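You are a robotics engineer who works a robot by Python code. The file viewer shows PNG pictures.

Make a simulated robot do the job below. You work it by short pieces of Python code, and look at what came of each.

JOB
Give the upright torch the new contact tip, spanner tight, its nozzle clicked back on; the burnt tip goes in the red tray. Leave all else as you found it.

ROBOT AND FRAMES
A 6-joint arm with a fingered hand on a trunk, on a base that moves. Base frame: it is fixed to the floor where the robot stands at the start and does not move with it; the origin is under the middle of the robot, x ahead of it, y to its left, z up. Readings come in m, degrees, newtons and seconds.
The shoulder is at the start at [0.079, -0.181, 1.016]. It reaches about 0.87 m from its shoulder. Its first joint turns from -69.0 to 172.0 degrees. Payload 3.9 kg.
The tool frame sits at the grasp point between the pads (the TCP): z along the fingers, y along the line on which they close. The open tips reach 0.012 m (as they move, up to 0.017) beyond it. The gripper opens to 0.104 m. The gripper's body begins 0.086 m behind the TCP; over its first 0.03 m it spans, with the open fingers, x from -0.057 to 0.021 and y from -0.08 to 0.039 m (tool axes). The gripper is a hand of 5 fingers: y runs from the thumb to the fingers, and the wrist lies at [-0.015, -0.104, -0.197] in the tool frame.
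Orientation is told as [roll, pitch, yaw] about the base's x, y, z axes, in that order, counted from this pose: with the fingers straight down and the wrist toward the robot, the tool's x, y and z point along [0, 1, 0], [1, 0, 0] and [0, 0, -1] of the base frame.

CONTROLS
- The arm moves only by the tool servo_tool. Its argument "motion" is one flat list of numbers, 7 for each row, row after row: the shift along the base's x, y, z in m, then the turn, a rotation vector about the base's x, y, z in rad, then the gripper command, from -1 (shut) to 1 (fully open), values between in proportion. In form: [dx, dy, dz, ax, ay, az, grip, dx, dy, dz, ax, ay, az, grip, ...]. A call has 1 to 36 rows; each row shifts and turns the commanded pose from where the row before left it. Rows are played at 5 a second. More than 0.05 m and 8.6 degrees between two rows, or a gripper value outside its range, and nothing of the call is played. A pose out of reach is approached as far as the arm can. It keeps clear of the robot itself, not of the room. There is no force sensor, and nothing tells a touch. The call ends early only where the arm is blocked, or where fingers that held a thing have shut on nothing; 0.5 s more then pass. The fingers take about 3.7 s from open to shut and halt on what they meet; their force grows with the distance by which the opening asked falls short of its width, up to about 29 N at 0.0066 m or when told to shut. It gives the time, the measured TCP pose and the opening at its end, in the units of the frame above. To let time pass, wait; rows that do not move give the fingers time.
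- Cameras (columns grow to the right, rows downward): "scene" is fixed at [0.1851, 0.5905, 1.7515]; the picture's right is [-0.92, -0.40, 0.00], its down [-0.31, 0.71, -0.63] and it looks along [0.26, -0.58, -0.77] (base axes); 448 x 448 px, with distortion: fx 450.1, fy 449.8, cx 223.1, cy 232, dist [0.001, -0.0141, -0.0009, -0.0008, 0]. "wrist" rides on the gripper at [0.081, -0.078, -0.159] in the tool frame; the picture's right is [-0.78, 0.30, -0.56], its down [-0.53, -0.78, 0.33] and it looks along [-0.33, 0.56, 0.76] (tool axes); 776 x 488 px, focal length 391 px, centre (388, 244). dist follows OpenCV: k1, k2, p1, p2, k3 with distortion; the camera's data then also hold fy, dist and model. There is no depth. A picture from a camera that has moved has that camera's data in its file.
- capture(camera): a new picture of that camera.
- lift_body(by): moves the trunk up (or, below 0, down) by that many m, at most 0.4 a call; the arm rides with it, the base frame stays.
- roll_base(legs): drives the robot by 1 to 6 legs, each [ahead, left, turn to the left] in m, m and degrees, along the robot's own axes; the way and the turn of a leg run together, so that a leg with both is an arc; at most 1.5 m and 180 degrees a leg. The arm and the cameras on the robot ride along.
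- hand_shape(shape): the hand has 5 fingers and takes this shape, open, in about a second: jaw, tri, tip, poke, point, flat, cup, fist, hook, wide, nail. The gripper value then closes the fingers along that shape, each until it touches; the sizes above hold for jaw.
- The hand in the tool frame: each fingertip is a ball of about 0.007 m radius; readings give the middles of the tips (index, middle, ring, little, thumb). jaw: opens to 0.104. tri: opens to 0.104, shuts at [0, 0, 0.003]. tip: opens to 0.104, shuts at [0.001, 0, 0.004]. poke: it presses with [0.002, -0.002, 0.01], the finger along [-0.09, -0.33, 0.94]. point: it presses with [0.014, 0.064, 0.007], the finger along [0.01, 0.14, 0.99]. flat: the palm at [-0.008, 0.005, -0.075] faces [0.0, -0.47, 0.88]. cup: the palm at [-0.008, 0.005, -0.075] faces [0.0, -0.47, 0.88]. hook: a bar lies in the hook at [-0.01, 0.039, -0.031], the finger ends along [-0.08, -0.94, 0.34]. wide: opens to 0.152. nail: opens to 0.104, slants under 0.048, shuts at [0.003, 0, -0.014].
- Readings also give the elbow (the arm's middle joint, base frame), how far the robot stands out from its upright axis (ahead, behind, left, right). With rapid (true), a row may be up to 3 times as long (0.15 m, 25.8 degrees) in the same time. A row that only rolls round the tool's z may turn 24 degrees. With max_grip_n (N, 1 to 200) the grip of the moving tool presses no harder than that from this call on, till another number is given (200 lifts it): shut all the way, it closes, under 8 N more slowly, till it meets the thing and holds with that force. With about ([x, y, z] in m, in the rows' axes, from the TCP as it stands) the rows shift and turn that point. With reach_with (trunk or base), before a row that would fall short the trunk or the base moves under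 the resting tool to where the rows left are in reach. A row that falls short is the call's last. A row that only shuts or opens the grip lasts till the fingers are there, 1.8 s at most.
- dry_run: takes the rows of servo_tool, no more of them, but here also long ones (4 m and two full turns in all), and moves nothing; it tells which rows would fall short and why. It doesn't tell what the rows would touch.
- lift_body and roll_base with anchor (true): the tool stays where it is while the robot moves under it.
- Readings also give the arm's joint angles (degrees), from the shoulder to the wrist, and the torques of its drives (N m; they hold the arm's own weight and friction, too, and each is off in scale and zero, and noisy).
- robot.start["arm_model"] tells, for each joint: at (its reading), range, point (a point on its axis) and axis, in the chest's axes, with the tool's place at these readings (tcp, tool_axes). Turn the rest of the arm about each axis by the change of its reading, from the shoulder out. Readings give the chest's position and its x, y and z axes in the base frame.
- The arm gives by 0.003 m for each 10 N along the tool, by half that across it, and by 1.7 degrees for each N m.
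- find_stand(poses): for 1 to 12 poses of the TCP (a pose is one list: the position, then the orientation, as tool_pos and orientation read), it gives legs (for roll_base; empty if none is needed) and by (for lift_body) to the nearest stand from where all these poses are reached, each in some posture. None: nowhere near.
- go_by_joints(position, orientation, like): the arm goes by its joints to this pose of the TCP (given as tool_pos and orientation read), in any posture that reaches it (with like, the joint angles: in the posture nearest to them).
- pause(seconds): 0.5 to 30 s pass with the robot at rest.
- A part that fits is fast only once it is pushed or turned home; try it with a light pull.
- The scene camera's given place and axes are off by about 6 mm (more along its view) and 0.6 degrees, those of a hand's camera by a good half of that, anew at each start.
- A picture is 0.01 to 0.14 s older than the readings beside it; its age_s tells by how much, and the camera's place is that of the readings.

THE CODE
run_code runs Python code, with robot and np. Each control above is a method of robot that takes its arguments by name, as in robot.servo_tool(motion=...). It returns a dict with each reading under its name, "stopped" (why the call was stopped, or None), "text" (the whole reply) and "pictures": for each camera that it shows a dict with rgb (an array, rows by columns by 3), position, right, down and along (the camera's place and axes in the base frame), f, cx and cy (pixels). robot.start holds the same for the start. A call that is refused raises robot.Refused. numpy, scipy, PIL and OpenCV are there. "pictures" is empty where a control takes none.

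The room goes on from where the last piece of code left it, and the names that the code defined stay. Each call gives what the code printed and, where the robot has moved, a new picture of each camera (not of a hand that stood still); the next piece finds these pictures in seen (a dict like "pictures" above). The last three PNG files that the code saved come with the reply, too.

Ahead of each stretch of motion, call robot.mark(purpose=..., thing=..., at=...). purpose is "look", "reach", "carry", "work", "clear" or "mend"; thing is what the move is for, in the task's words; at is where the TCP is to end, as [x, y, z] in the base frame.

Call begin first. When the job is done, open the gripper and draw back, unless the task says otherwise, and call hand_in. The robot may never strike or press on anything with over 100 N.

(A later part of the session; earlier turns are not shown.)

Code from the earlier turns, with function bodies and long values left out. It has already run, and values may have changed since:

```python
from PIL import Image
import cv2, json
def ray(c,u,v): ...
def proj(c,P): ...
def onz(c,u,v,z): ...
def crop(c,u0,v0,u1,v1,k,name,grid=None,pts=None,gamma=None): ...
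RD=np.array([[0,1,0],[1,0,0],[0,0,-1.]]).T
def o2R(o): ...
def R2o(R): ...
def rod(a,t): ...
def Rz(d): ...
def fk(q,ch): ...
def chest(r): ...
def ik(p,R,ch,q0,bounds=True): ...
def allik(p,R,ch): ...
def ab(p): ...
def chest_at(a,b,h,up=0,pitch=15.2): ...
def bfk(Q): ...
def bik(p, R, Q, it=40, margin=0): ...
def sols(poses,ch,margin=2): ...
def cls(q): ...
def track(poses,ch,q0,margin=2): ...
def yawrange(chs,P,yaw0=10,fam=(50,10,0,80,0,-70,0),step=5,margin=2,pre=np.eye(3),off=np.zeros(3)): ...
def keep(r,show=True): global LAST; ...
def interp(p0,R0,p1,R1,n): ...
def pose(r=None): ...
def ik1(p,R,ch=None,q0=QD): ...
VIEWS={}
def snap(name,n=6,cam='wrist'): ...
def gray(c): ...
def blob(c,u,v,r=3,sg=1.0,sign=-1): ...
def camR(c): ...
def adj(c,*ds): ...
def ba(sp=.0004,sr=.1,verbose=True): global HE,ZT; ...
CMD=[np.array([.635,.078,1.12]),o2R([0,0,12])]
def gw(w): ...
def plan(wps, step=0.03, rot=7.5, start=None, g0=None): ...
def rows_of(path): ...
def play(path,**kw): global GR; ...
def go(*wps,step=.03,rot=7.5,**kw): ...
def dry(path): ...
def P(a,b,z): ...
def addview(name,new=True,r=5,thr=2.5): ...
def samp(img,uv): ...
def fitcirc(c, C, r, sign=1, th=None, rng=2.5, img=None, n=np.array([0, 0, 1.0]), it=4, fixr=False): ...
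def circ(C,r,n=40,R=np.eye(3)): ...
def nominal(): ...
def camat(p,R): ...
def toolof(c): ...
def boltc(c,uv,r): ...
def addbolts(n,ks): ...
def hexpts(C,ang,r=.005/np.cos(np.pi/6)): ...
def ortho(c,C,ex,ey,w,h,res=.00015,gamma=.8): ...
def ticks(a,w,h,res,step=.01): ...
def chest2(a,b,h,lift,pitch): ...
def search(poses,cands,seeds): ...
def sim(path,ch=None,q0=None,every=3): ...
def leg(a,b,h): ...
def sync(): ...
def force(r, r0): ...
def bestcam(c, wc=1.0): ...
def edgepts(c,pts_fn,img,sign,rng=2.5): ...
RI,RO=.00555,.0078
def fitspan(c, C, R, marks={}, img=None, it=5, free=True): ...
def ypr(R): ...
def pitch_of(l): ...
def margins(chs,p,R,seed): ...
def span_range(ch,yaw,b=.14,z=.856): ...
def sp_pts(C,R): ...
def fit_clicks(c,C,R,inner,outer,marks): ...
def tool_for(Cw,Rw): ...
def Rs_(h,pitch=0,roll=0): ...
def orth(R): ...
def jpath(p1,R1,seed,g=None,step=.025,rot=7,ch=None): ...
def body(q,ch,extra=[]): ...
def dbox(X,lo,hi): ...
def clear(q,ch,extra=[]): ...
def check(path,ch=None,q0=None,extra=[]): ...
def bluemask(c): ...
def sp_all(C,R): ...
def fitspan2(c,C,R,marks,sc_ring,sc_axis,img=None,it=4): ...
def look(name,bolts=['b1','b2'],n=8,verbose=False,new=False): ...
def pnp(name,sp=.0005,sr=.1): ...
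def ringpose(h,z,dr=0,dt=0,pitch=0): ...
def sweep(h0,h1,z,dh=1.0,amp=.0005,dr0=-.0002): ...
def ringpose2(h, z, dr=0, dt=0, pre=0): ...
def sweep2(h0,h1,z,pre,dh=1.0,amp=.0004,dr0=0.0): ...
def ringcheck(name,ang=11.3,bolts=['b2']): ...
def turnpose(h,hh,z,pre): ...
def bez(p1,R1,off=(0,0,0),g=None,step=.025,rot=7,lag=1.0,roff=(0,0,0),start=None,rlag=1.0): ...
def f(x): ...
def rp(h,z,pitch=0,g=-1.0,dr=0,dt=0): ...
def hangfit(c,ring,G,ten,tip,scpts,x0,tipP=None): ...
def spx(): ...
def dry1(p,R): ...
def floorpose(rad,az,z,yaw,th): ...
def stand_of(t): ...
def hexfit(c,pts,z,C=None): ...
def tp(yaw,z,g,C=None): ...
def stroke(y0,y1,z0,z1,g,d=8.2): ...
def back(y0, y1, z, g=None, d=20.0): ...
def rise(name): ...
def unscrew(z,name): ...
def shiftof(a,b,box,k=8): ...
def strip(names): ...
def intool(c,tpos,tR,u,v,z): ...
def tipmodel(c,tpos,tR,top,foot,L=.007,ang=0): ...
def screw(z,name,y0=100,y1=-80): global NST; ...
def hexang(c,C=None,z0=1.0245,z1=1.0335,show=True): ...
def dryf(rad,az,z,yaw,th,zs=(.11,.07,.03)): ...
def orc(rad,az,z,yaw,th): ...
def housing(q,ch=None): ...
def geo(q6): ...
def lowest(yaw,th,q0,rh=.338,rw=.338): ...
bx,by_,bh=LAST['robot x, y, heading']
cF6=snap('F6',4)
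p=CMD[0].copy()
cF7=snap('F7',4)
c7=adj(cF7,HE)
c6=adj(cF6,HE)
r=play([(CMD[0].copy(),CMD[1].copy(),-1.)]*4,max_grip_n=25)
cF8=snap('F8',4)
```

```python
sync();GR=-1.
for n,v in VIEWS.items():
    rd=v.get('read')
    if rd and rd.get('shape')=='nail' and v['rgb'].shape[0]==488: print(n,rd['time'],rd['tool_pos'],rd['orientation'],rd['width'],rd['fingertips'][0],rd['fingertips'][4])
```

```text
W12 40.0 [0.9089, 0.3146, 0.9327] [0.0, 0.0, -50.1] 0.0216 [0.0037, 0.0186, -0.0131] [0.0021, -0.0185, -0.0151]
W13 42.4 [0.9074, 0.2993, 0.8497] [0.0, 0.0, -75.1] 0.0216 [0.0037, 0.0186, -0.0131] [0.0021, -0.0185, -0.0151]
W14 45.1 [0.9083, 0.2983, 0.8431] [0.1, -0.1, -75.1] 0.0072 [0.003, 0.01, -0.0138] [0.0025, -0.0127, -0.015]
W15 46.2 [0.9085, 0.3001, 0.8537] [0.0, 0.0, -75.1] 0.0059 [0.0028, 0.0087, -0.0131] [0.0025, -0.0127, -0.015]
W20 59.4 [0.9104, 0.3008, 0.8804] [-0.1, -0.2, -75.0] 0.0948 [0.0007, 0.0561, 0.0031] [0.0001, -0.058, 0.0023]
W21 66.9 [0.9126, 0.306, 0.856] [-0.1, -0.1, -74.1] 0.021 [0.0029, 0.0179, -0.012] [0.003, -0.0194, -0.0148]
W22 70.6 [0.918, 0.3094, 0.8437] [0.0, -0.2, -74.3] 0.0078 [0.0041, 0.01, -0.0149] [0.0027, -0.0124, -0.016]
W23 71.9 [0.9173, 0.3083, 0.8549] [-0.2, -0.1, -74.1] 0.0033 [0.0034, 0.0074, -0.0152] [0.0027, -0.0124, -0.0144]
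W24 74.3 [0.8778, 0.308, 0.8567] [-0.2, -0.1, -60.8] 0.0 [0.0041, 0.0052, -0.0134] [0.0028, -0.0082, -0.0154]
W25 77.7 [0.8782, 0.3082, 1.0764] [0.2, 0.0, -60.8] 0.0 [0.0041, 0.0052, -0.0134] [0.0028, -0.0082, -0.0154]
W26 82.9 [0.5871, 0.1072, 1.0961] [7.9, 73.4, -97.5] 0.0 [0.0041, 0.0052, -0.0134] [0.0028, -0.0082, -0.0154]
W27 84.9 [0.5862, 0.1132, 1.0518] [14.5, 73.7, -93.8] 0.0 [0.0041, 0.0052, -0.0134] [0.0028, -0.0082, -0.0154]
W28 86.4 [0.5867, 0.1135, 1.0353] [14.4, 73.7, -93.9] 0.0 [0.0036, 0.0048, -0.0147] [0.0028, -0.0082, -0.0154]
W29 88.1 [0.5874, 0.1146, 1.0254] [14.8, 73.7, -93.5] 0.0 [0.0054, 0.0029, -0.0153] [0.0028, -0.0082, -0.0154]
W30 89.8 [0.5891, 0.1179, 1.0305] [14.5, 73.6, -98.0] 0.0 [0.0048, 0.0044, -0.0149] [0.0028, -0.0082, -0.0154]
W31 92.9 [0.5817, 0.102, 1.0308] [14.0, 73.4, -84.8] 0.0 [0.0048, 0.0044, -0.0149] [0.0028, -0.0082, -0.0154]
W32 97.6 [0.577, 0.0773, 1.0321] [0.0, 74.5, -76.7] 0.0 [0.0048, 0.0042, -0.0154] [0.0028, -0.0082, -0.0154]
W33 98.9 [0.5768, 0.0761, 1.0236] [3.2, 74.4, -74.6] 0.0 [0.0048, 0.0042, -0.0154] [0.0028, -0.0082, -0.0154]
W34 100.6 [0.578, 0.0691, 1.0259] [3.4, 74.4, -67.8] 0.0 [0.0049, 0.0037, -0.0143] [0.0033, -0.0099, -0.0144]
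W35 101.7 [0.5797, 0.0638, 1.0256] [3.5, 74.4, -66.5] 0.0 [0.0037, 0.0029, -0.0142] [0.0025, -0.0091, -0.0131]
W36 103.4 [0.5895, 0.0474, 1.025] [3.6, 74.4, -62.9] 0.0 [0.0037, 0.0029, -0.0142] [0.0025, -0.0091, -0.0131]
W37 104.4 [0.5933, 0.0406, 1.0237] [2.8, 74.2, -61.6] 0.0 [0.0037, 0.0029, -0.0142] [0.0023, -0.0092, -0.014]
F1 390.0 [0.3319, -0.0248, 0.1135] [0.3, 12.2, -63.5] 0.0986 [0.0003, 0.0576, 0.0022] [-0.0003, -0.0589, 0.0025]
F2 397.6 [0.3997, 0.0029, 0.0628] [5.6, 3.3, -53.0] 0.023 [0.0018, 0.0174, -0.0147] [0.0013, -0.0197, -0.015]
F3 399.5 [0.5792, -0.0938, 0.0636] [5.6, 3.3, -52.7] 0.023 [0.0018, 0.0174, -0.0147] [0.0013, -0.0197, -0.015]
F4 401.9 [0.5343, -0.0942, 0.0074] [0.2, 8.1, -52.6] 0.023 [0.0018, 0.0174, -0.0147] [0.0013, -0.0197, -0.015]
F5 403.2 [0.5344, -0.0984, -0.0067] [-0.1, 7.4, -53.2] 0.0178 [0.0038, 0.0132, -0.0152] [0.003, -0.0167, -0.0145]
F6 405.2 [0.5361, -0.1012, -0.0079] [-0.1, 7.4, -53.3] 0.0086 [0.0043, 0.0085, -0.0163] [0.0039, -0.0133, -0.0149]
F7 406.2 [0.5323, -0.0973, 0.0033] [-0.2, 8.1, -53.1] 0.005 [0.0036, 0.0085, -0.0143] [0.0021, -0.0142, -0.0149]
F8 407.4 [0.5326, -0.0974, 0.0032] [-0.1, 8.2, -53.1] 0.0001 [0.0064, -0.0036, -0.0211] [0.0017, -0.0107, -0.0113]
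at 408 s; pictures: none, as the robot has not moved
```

```python
def sheet(names,box,k,cols,file,gamma=.7):
    u0,v0,u1,v1=box;T=[]
    for n in names:
        a=cv2.resize(VIEWS[n]['rgb'][v0:v1,u0:u1],None,fx=k,fy=k,interpolation=cv2.INTER_CUBIC);a=(255*(a/255.)**gamma).astype(np.uint8);cv2.putText(a,n,(5,20),0,.6,(255,255,0),1);T.append(a)
    while len(T)%cols: T.append(0*T[0])
    Image.fromarray(np.vstack([np.hstack(T[i:i+cols]) for i in range(0,len(T),cols)])).save(file)
sheet(['W22','F6','W23','F7','W24','W15'],(210,200,470,400),2,2,'a.png')
sheet(['W22','F6','W23','F7','W24','W15'],(350,280,440,360),6,2,'b.png')
```

```text
at 408 s; pictures: a.png, b.png
```

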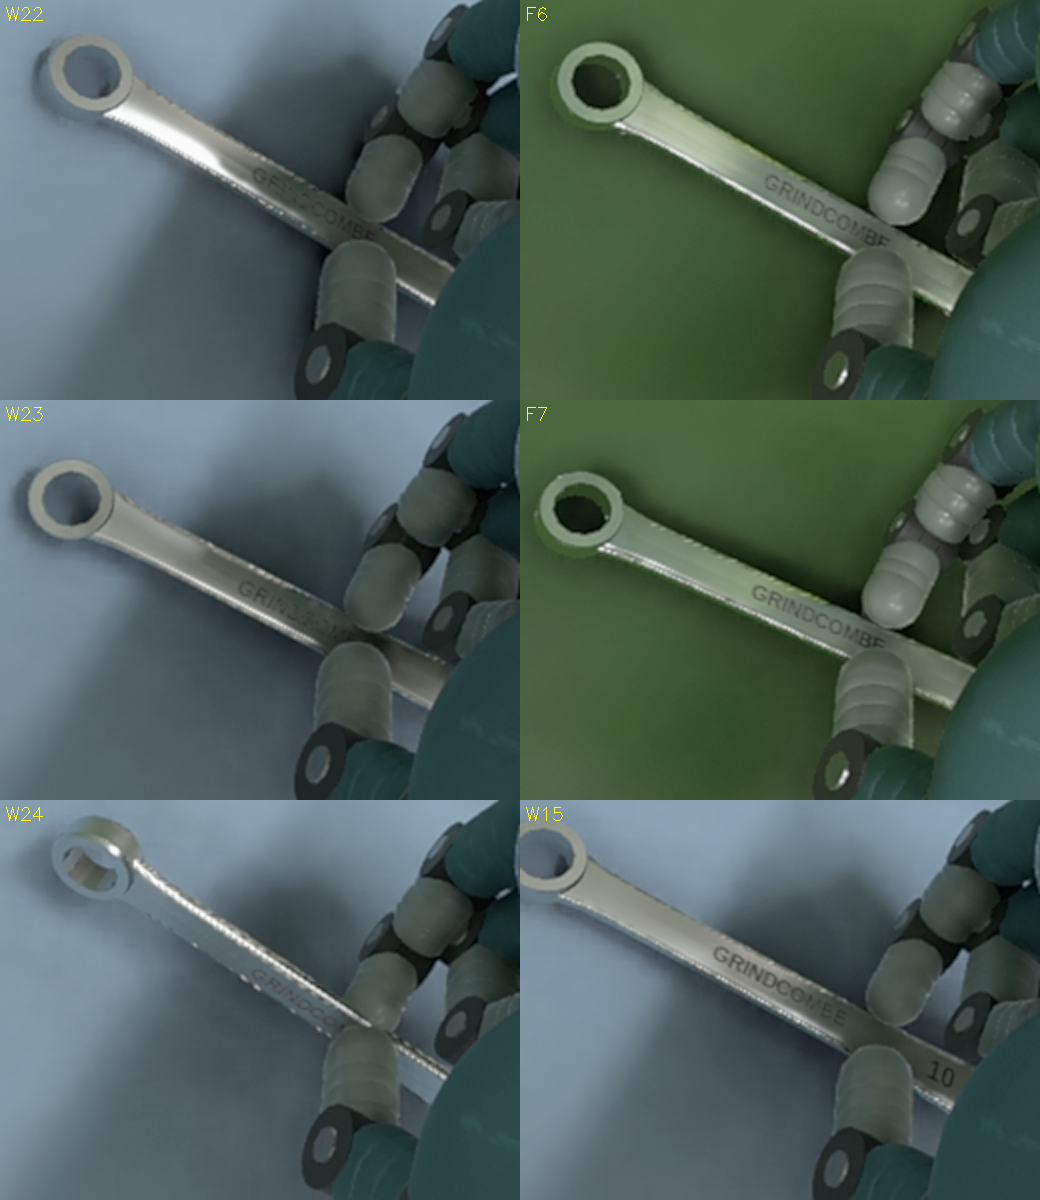

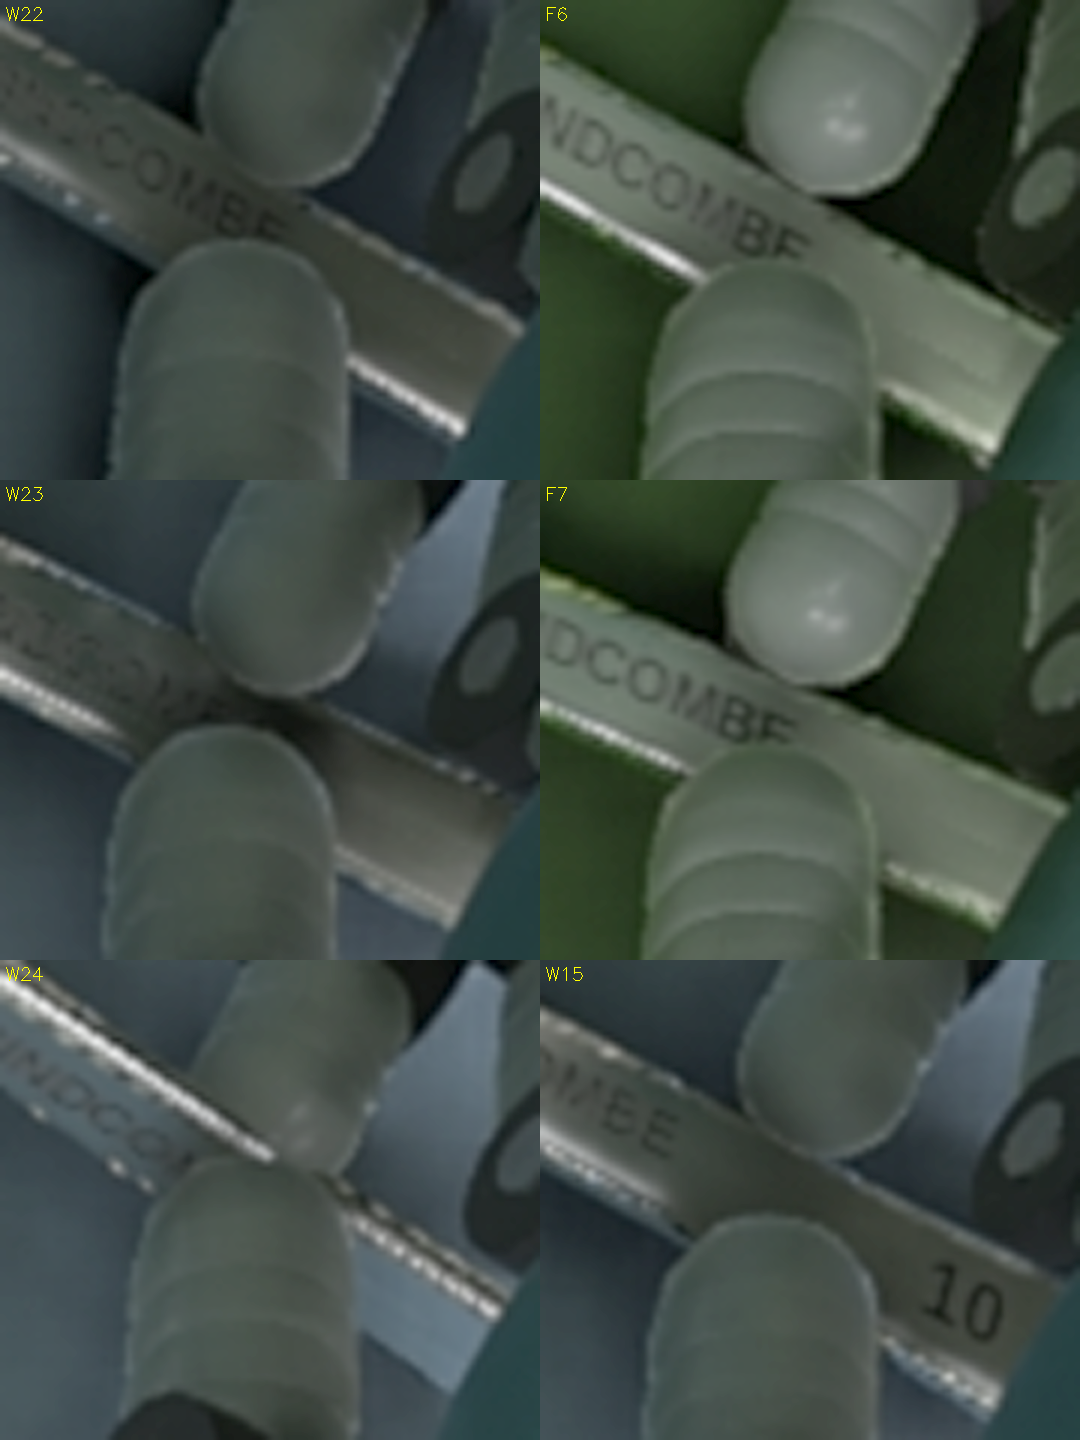

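```python
r=play([(CMD[0].copy(),CMD[1].copy(),gw(.019))],max_grip_n=5);print(r['fingertips'])
cF9=snap('F9',6);c9=adj(cF9,HE);crop(cF9,200,180,480,410,4,'a.png',grid=10,gamma=.7)
o=fitspan(c9,onz(c9,240,245,.0075),Rs_(40));print(o[0],ypr(o[1]),o[2:],onz(c9,*proj(c9,o[0]),.0075),toolof(c9)[0])
```

```text
stopped: None | t 409.1 pos [0.5325, -0.0973, 0.0031] ori [-0.1, 8.2, -53.1] w 0.0189 q [22.8, 12.7, 0.0, 37.7, 144.8, 28.5, -69.1]
   off cmd mm [-0.1  0.1 -0.1] deg [0. 0. 0.]
[[0.0038, 0.0173, -0.0133], [-0.0081, -0.0034, -0.0482], [-0.025, -0.0068, -0.0561], [-0.0363, -0.0076, -0.0614], [0.0025, -0.0169, -0.0161]]
[ 0.5926 -0.0506  0.005 ] [40.   0.6 -3.8] (np.float64(0.12), np.float64(9.27159059921655e-05)) [ 0.5922 -0.0499  0.0075] [ 0.5349 -0.0963  0.0036]
at 409 s; pictures: scene, wrist, a.png
```

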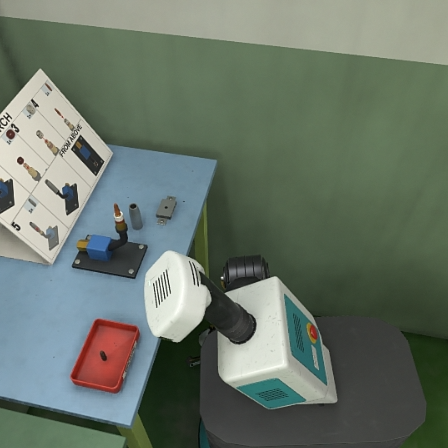

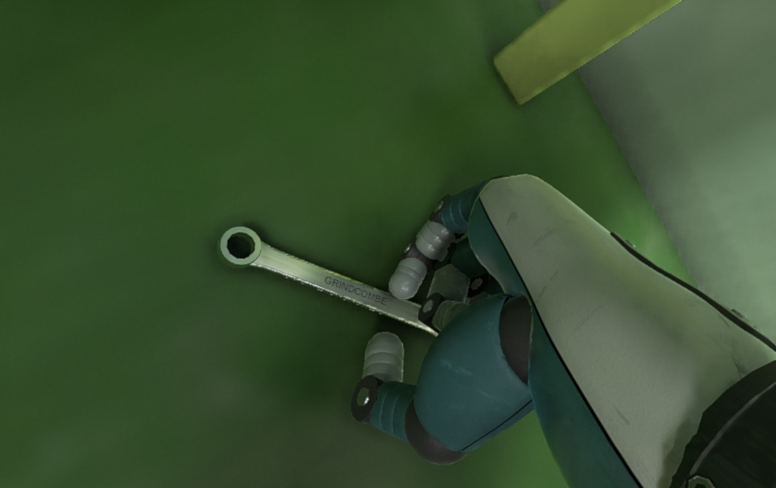

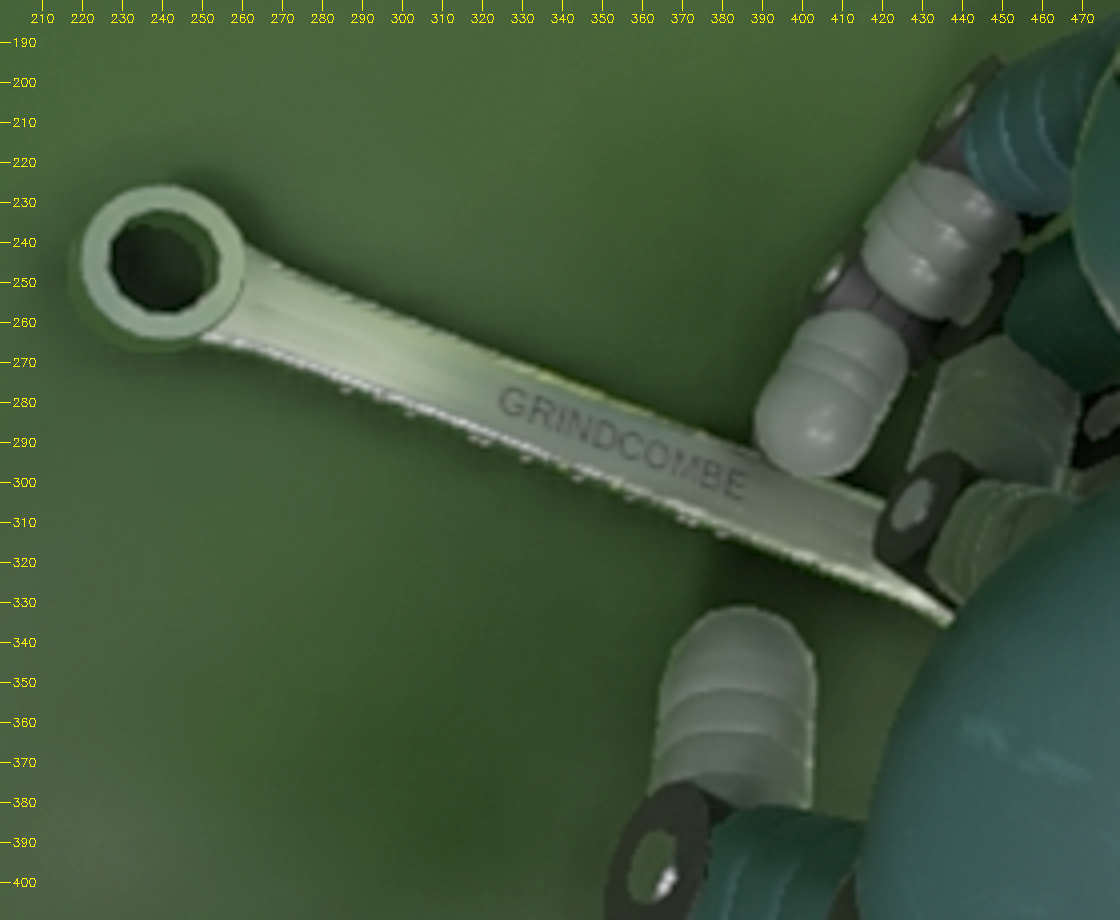

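```python
tp9,tR9=toolof(c9)
A9=onz(c9,240,245,.0072);S9=onz(c9,383.5,300.6,.0045);h9=np.degrees(np.arctan2(*(A9-S9)[1::-1]));print(A9,S9,h9,np.linalg.norm(A9-S9))
Pn=A9-.067*Rz(h9)[:,0];Pn[2]=.007
for th in (4,5,6,7,8,9):
    Rg=Rz(h9-90)@rod([0,1,0],np.radians(th))@RD
    pg2=Pn-Rg@[.003,-.001,-.0142];pt=CMD[0]+(pg2-tp9)
    w=pt+Rg@[-.015,-.104,-.197]
    print(th,pt,round(np.hypot(w[0]-bx,w[1]-by_),4),robot.dry_run(motion=rows_of([(pt+[0,0,dz],Rg,GR) for dz in (.008,.004,.002,.001,0,-.001,-.002,-.003,-.004,-.006)]))['text'].split('\n')[0][:110])
```

```text
[ 0.5923 -0.0497  0.0072] [ 0.5443 -0.1023  0.0045] 47.626425452110404 0.07126632182379304
4 [ 0.5429 -0.1025 -0.0076] 0.3392 would fall short: row 5, 6, 7, 8, 9, 10 (row 5: the arm is stretched; short by 0.003 m and 0.0 degrees; no cle
5 [ 0.5427 -0.1024 -0.0076] 0.3424 would fall short: row 6, 7, 8, 9, 10 (row 6: the arm is stretched; short by 0.003 m and 0.0 degrees; no clear 
6 [ 0.5425 -0.1022 -0.0076] 0.3456 would fall short: row 7, 8, 9, 10 (row 7: the arm is stretched; short by 0.003 m and 0.0 degrees; no clear pos
7 [ 0.5423 -0.102  -0.0076] 0.3489 would fall short: row 8, 9, 10 (row 8: the arm is stretched; short by 0.004 m and 0.0 degrees; no clear postur
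8 [ 0.5421 -0.1018 -0.0076] 0.3522 would fall short: row 8, 9, 10 (row 8: the arm is stretched; short by 0.003 m and 0.0 degrees; no clear postur
9 [ 0.5419 -0.1017 -0.0076] 0.3555 would fall short: row 8, 9, 10 (row 8: the arm is stretched; short by 0.003 m and 0.0 degrees; no clear postur
at 409 s; pictures: scene, wrist
```

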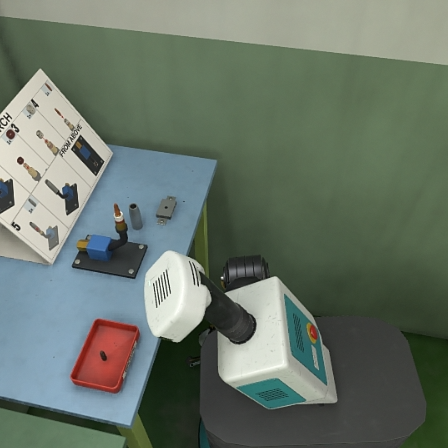

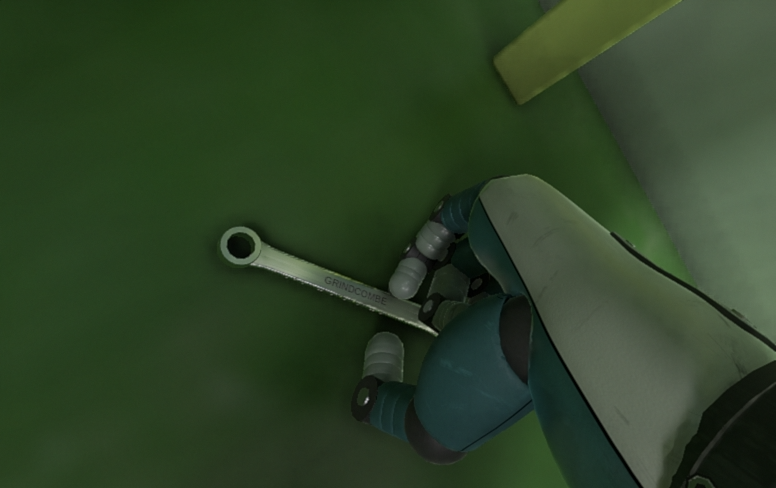

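```python
Rg=Rz(h9-90)@rod([0,1,0],np.radians(6))@RD
pg2=Pn-Rg@[.003,-.001,-.0142];pt=CMD[0]+(pg2-tp9)
pa=plan([(pt+[0,0,.0095],Rg,GR,.006,6),(pt+[0,0,.004],None,GR),(pt+[0,0,.001],None,GR),(pt,None,GR)])
r=play(pa);print(r['fingertips'],r['joint torques'])
snap('F10',4)
r=play([(CMD[0].copy(),CMD[1].copy(),-1.)]*2,max_grip_n=5);print(r['fingertips'],r['joint torques'])
snap('F11',4)
sheet(['F10','F11','W22','F6'],(210,200,470,400),2,2,'a.png')
```

```text
stopped: None | t 410.6 pos [0.5444, -0.1031, -0.0059] ori [0.1, 5.6, -42.6] w 0.0191 q [31.7, 10.7, 0.0, 21.0, 115.6, 20.3, -51.2]
   off cmd mm [ 1.9 -0.9  1.7] deg [-0.2  -0.36 -0.24]
[[0.0026, 0.0158, -0.0147], [-0.0081, -0.0034, -0.0482], [-0.025, -0.0068, -0.0561], [-0.0363, -0.0076, -0.0614], [0.0025, -0.0169, -0.0161]] [2.54, 2.26, -0.07, 0.91, -0.06, -0.04, -0.03]
stopped: None | t 412.5 pos [0.5449, -0.1016, -0.0069] ori [0.4, 6.0, -41.9] w 0.0058 q [31.0, 11.0, 0.0, 22.1, 117.3, 19.7, -53.0]
   off cmd mm [2.4 0.6 0.7] deg [ 0.29 -0.27  0.43]
[[0.0039, 0.0074, -0.0136], [-0.0071, -0.004, -0.0549], [-0.0247, -0.0073, -0.0617], [-0.0366, -0.0079, -0.0665], [0.0023, -0.0141, -0.0146]] [1.19, 2.61, -0.08, 0.9, -0.06, 0.03, -0.04]
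at 412 s; pictures: scene, wrist, a.png
```

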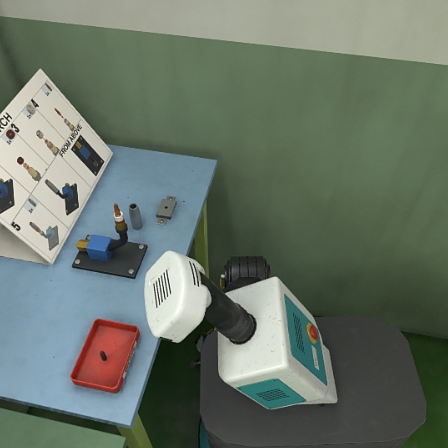

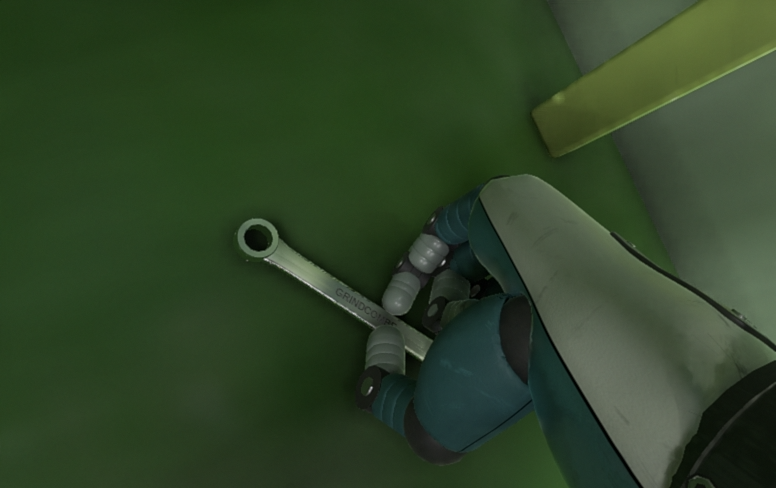

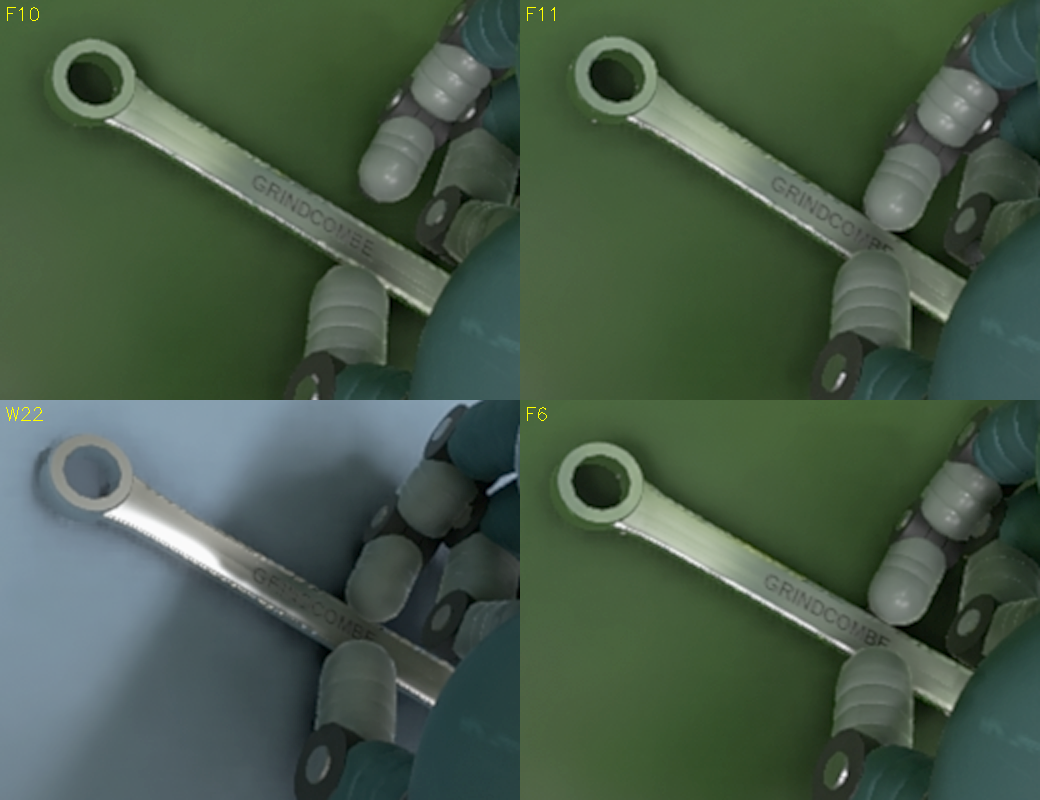

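```python
Rg3=Rz(h9-90)@rod([0,1,0],np.radians(2.5))@RD
p1=pt+[0,0,.0052]+.004*Rz(h9-90)[:,0]
pa=plan([(p1,Rg3,-1.,.0025)]);dry(pa)
r=play(pa);print(r['fingertips'][0],r['fingertips'][4],r['joint torques']);snap('F12',4)
if not r['stopped']:
    r=play([(CMD[0].copy(),CMD[1].copy(),-1.)]*3,max_grip_n=9);print(r['fingertips'][0],r['fingertips'][4],r['joint torques'])
snap('F13',4)
sheet(['F11','F12','F13','W23'],(210,200,470,400),2,2,'a.png')
```

```text
every row is in reach
fingertips at the last pose, as now bent (base frame): [[0.554, -0.107, 0.011], [0.539, -0.11, 0.052], [0.526, -0.121, 0.06], [0.518, -0.128, 0.065], [0.538, -0.094, 0.013]]
stopped: None | t 413.6 pos [0.5458, -0.1035, -0.002] ori [0.1, 2.6, -42.2] w 0.0044 q [29.3, 9.8, 0.0, 25.7, 113.3, 24.0, -50.0]
   off cmd mm [0.4 1.4 0.4] deg [0.14 0.01 0.17]
[0.0046, 0.0076, -0.0123] [0.0033, -0.0133, -0.0143] [1.26, 4.29, -0.06, 1.16, -0.17, 0.53, -0.01]
stopped: None | t 414.3 pos [0.5464, -0.1045, -0.0041] ori [0.0, 2.6, -42.2] w 0.0029 q [29.3, 9.8, 0.0, 25.6, 113.3, 24.0, -49.9]
   off cmd mm [ 1.   0.4 -1.7] deg [0.07 0.07 0.17]
[0.0038, 0.0072, -0.0133] [0.0018, -0.0133, -0.0143] [2.27, 4.16, -0.13, 1.47, -0.21, 0.45, 0.0]
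at 414 s; pictures: scene, wrist, a.png
```

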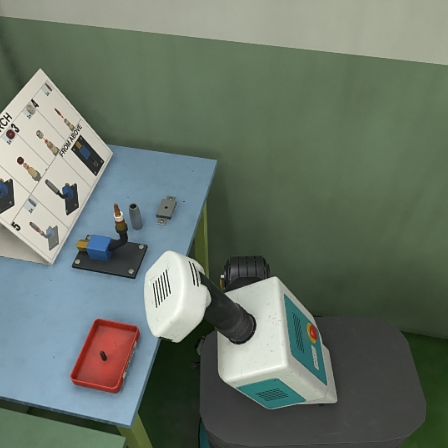

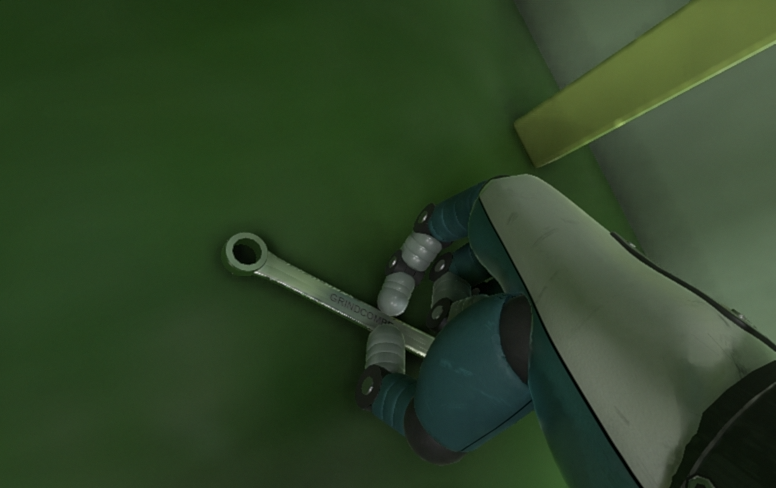

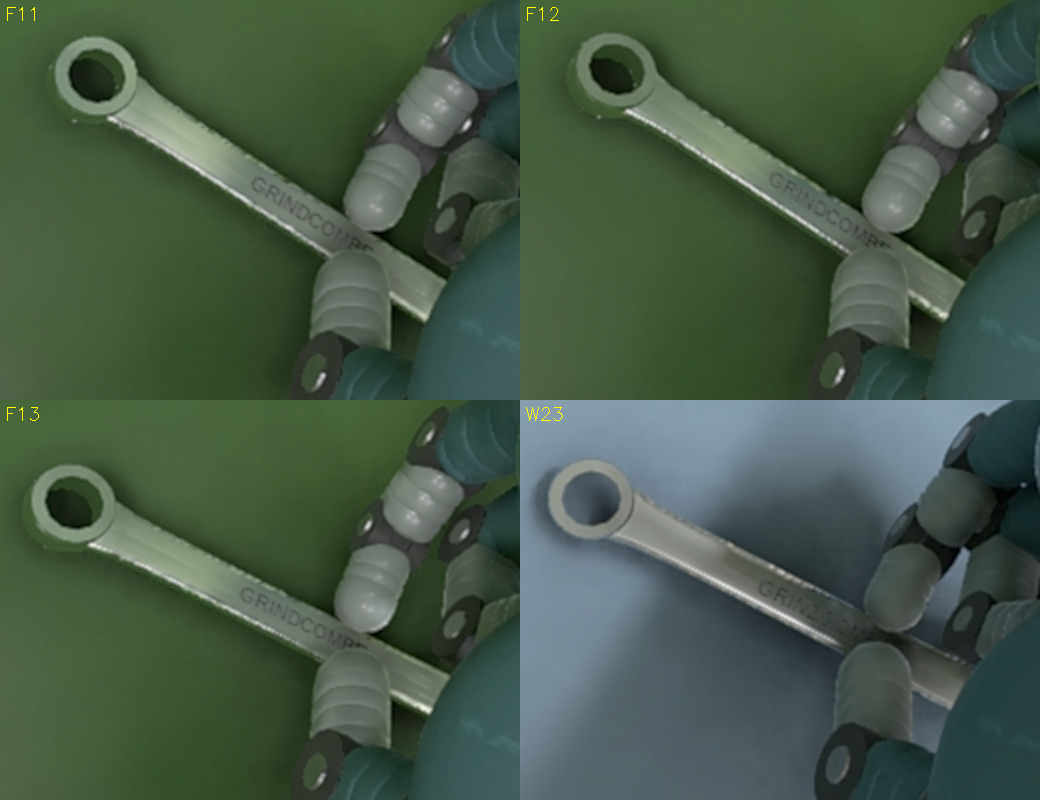

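```python
def fitin(n,cen,mk,R0=None,zt=-.014,img=None):
    c=adj(VIEWS[n],HE);p,R=toolof(c)
    C=p+R@intool(c,p,R,*cen,zt);Rr=R@np.diag([1,-1,-1.]) if R0 is None else R@R0
    o=fitspan(c,C,Rr,mk,img=img)
    Ct=R.T@(o[0]-p);Rt=R.T@o[1]
    s=(Ct[0]-.003)/Rt[0,0]
    print(n,'ring',(Ct*1e3).round(1),'ypr in hand',ypr(np.diag([1,-1,-1.])@Rt),'world',o[0].round(4),ypr(o[1]),'shank centre at pinch',((Ct+Rt@[-s,0,-.0042])*1e3).round(1),'res',o[2])
    return Ct,Rt
fitin('F11',(257.8,238),{'G':(339.3,293),'E':(393.5,327)});fitin('F12',(257.5,235),{'G':(338,290.3),'E':(392,324.5)})
fitin('F13',(246.4,251),{'G':(333.5,297.5),'E':(390.5,326)});fitin('W23',(245.2,249.5),{'G':(333,295),'E':(390.5,322)});fitin('F7',(240.2,253.8),{'G':(329.2,296.3),'E':(389.5,321.8)});
crop(VIEWS['F13'],210,200,470,400,4,'a.png',grid=10,gamma=.7)
```

```text
F11 ring [ 70.1   0.  -11.6] ypr in hand [-3.1  1.5 -8.8] world [ 0.5932 -0.0496  0.0071] [45.2  1.4 -2.8] shank centre at pinch [ 2.9 -3.  -9.1] res 0.15
F12 ring [ 70.6   1.8 -10.4] ypr in hand [-3.2  1.6  0.4] world [ 0.596  -0.0524  0.0079] [44.7  1.9  3. ] shank centre at pinch [ 2.9 -2.  -8.1] res 0.13
F13 ring [70.9 -6.6 -9.7] ypr in hand [ 2.8  1.8 -0.9] world [ 0.5893 -0.0468  0.0074] [50.7  1.9  1.7] shank centre at pinch [ 2.9 -3.2 -7.7] res 0.12
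W23 ring [71.5 -3.9 -4.7] ypr in hand [  1.2   5.7 -22.4] world [0.9862 0.3337 0.8607] [ 17.2   5.8 -22.5] shank centre at pinch [ 2.7 -0.9 -7.6] res 0.1
F7 ring [71.8 -6.3 -3.8] ypr in hand [ 3.7  6.6 -2.8] world [ 0.5885 -0.0484  0.0082] [41.7  6.2  5.4] shank centre at pinch [ 2.5 -1.6 -7.6] res 0.12
at 414 s; pictures: a.png
```

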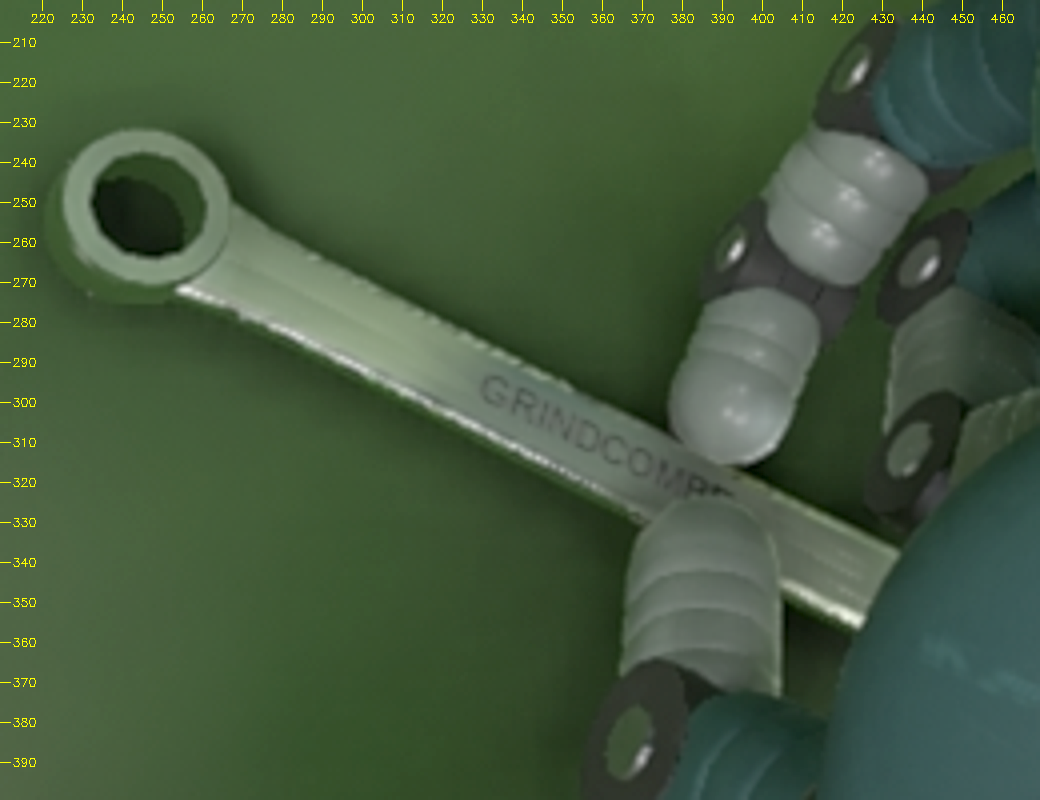

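```python
c=adj(VIEWS['F13'],HE);p,R=toolof(c)
def inx(u,v,x):
    o,d=ray(c,u,v);o=R.T@(o-p);d=R.T@d;return ((o+d*(x-o[0])/d[0])*1e3).round(1)
print('F13 index tip',inx(393,301,.005),inx(393,301,.007),'DIP',inx(393,265,.012),inx(393,265,.014),'PIP',inx(423,220,.014))
print('F13 thumb tip',inx(385,342,.002),'IP',inx(369,386,.011),inx(369,386,.014))
print('F9 index tip',inx(404.5,283,.0035),'DIP',inx(408.5,248,.0105),'thumb',inx(384,349,.0025),'IP',inx(364,397,.012))
print('F6 index tip',inx(399.5,297,.0043),'DIP',inx(402,260,.0113),'thumb',inx(387,341,.0039),'IP',inx(369,385.5,.0125))
```

```text
F13 index tip [  5.    6.4 -14. ] [  7.    4.3 -17.7] DIP [ 12.   21.6 -15.9] [ 14.   18.8 -20. ] PIP [ 14.   39.1 -34.1]
F13 thumb tip [  2.  -12.5 -13.1] IP [ 11.  -36.6 -28.2] [ 14.  -38.2 -33.7]
F9 index tip [  3.5  16.4 -16.4] DIP [ 10.5  30.  -22.5] thumb [  2.5 -16.2 -15.1] IP [ 12.  -41.1 -29. ]
F6 index tip [  4.3   8.  -17.4] DIP [ 11.3  22.8 -21.7] thumb [  3.9 -13.7 -18. ] IP [ 12.5 -37.2 -30.8]
at 414 s; pictures: none, as the robot has not moved
```

```python
p=CMD[0].copy();out=Rz(h9-90)[:,0]
pa=[(p+[0,0,dz]+out*dz*.25,CMD[1].copy(),-1.) for dz in (.005,.012,.02,.028,.036,.044,.05)]
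dry(pa)
r=play(pa,max_grip_n=7);print(r['fingertips'][0],r['fingertips'][4],r['joint torques']);snap('F14',6)
crop(VIEWS['F14'],190,200,470,420,4,'a.png',grid=10,gamma=.7)
```

```text
every row is in reach
fingertips at the last pose, as now bent (base frame): [[0.564, -0.115, 0.06], [0.549, -0.119, 0.105], [0.537, -0.13, 0.113], [0.528, -0.139, 0.118], [0.547, -0.103, 0.062]]
stopped: None | t 416.2 pos [0.5556, -0.1125, 0.0483] ori [0.0, 2.6, -42.2] w 0.0028 q [11.5, 15.7, 0.0, 60.2, 146.2, 34.2, -79.5]
   off cmd mm [0.9 0.8 0.7] deg [0.07 0.07 0.17]
[0.0038, 0.0072, -0.0133] [0.0018, -0.0133, -0.0143] [-0.64, 4.93, -0.08, 3.54, -0.13, 0.22, 0.06]
at 416 s; pictures: scene, wrist, a.png
```

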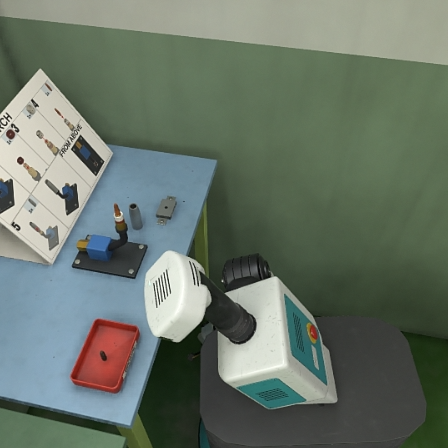

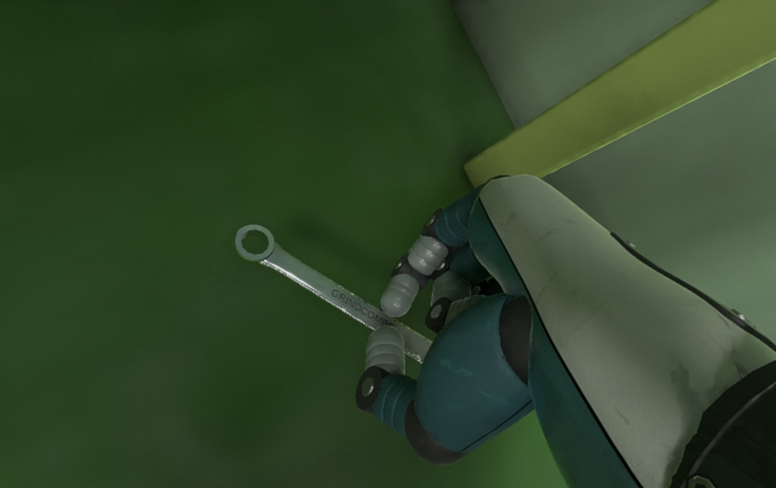

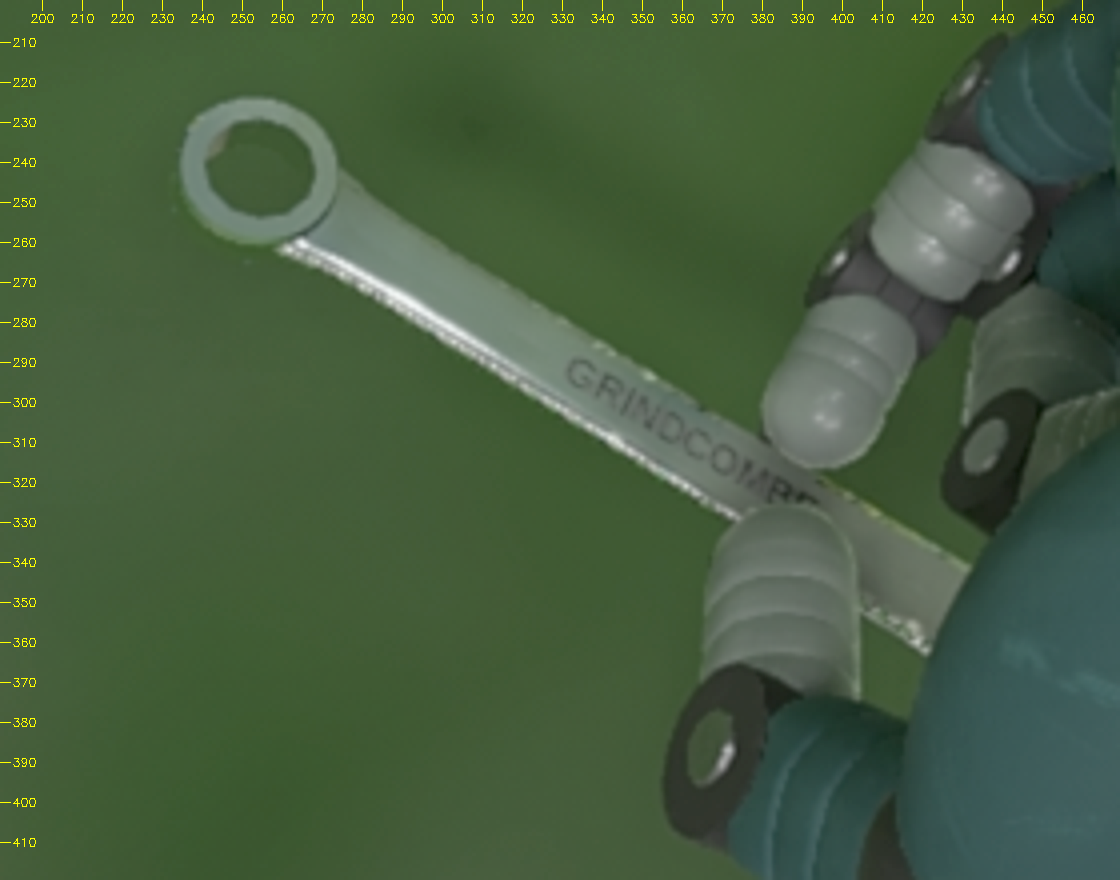

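```python
def fitb(n,cen,mk,**k): return fitin(n,cen,mk,img=VIEWS[n]['flt'][...,2],**k)
fitb('F14',(254.3,241.5),{'G':(335.3,293.5),'E':(390.7,326.5)})
r=keep(robot.pause(seconds=2.5));snap('F15',6)
print(shiftof('F14','F15',(232,220,278,264)),shiftof('F14','F15',(328,285,375,320)))
fitb('F15',(254.3,241.5),{'G':(335.3,293.5),'E':(390.7,326.5)});
sheet(['F14','F15'],(210,200,470,400),2,2,'a.png')
```

```text
F14 ring [69.7  2.2 -2.2] ypr in hand [-4.   6.7 -5.3] world [ 0.6043 -0.0622  0.0496] [44.1  7.  -2.8] shank centre at pinch [ 2.5 -2.1 -5.9] res 0.16
stopped: None | t 418.7 pos [0.5554, -0.1124, 0.0481] ori [0.0, 2.6, -42.2] w 0.0024 q [11.5, 15.7, 0.0, 60.2, 146.2, 34.1, -79.5]
(array([5.   , 3.625]), 0.17) (array([-5.,  4.]), 0.84)
F15 ring [ 71.3  -5.8 -19.2] ypr in hand [ 1.4 -4.4 -1.4] world [ 0.5997 -0.056   0.0667] [49.1 -4.3  1. ] shank centre at pinch [ 3.3 -4.  -9.7] res 0.81
at 419 s; pictures: scene, wrist, a.png
```

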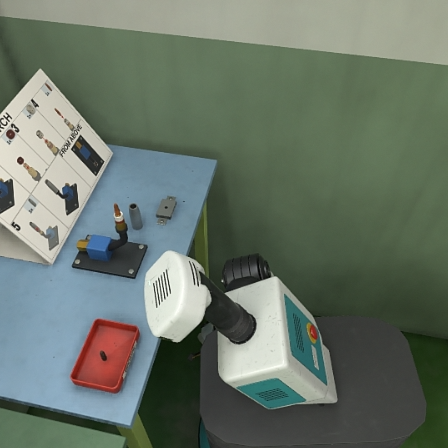

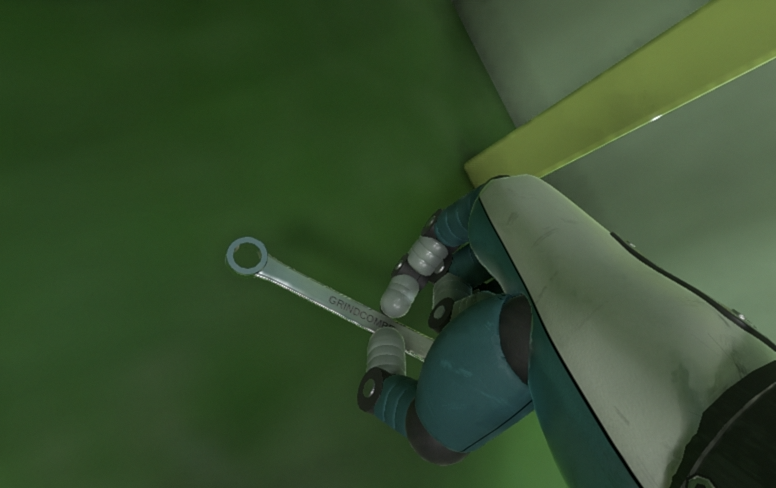

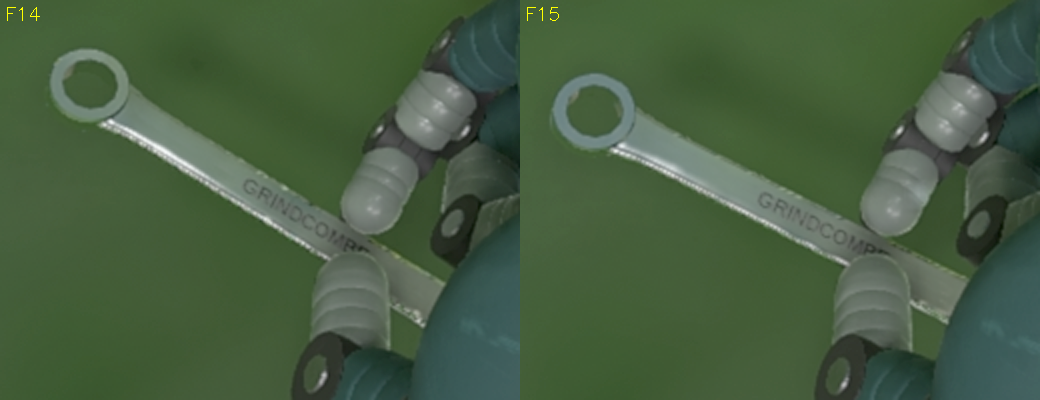

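```python
fitb('F15',(246.5,255.5),{'G':(332.5,299.5),'E':(390.3,327)},zt=-.004)
snap('F16',3)
sheet(['F12','F13','F14','F15','F16','F7'],(350,280,440,360),6,2,'b.png')
```

```text
F15 ring [69.3 -3.9 -0.3] ypr in hand [  0.7   7.3 -12.3] world [ 0.5992 -0.0582  0.0478] [48.8  7.4 -9.9] shank centre at pinch [ 2.5 -2.2 -4.8] res 0.15
at 419 s; pictures: b.png
```

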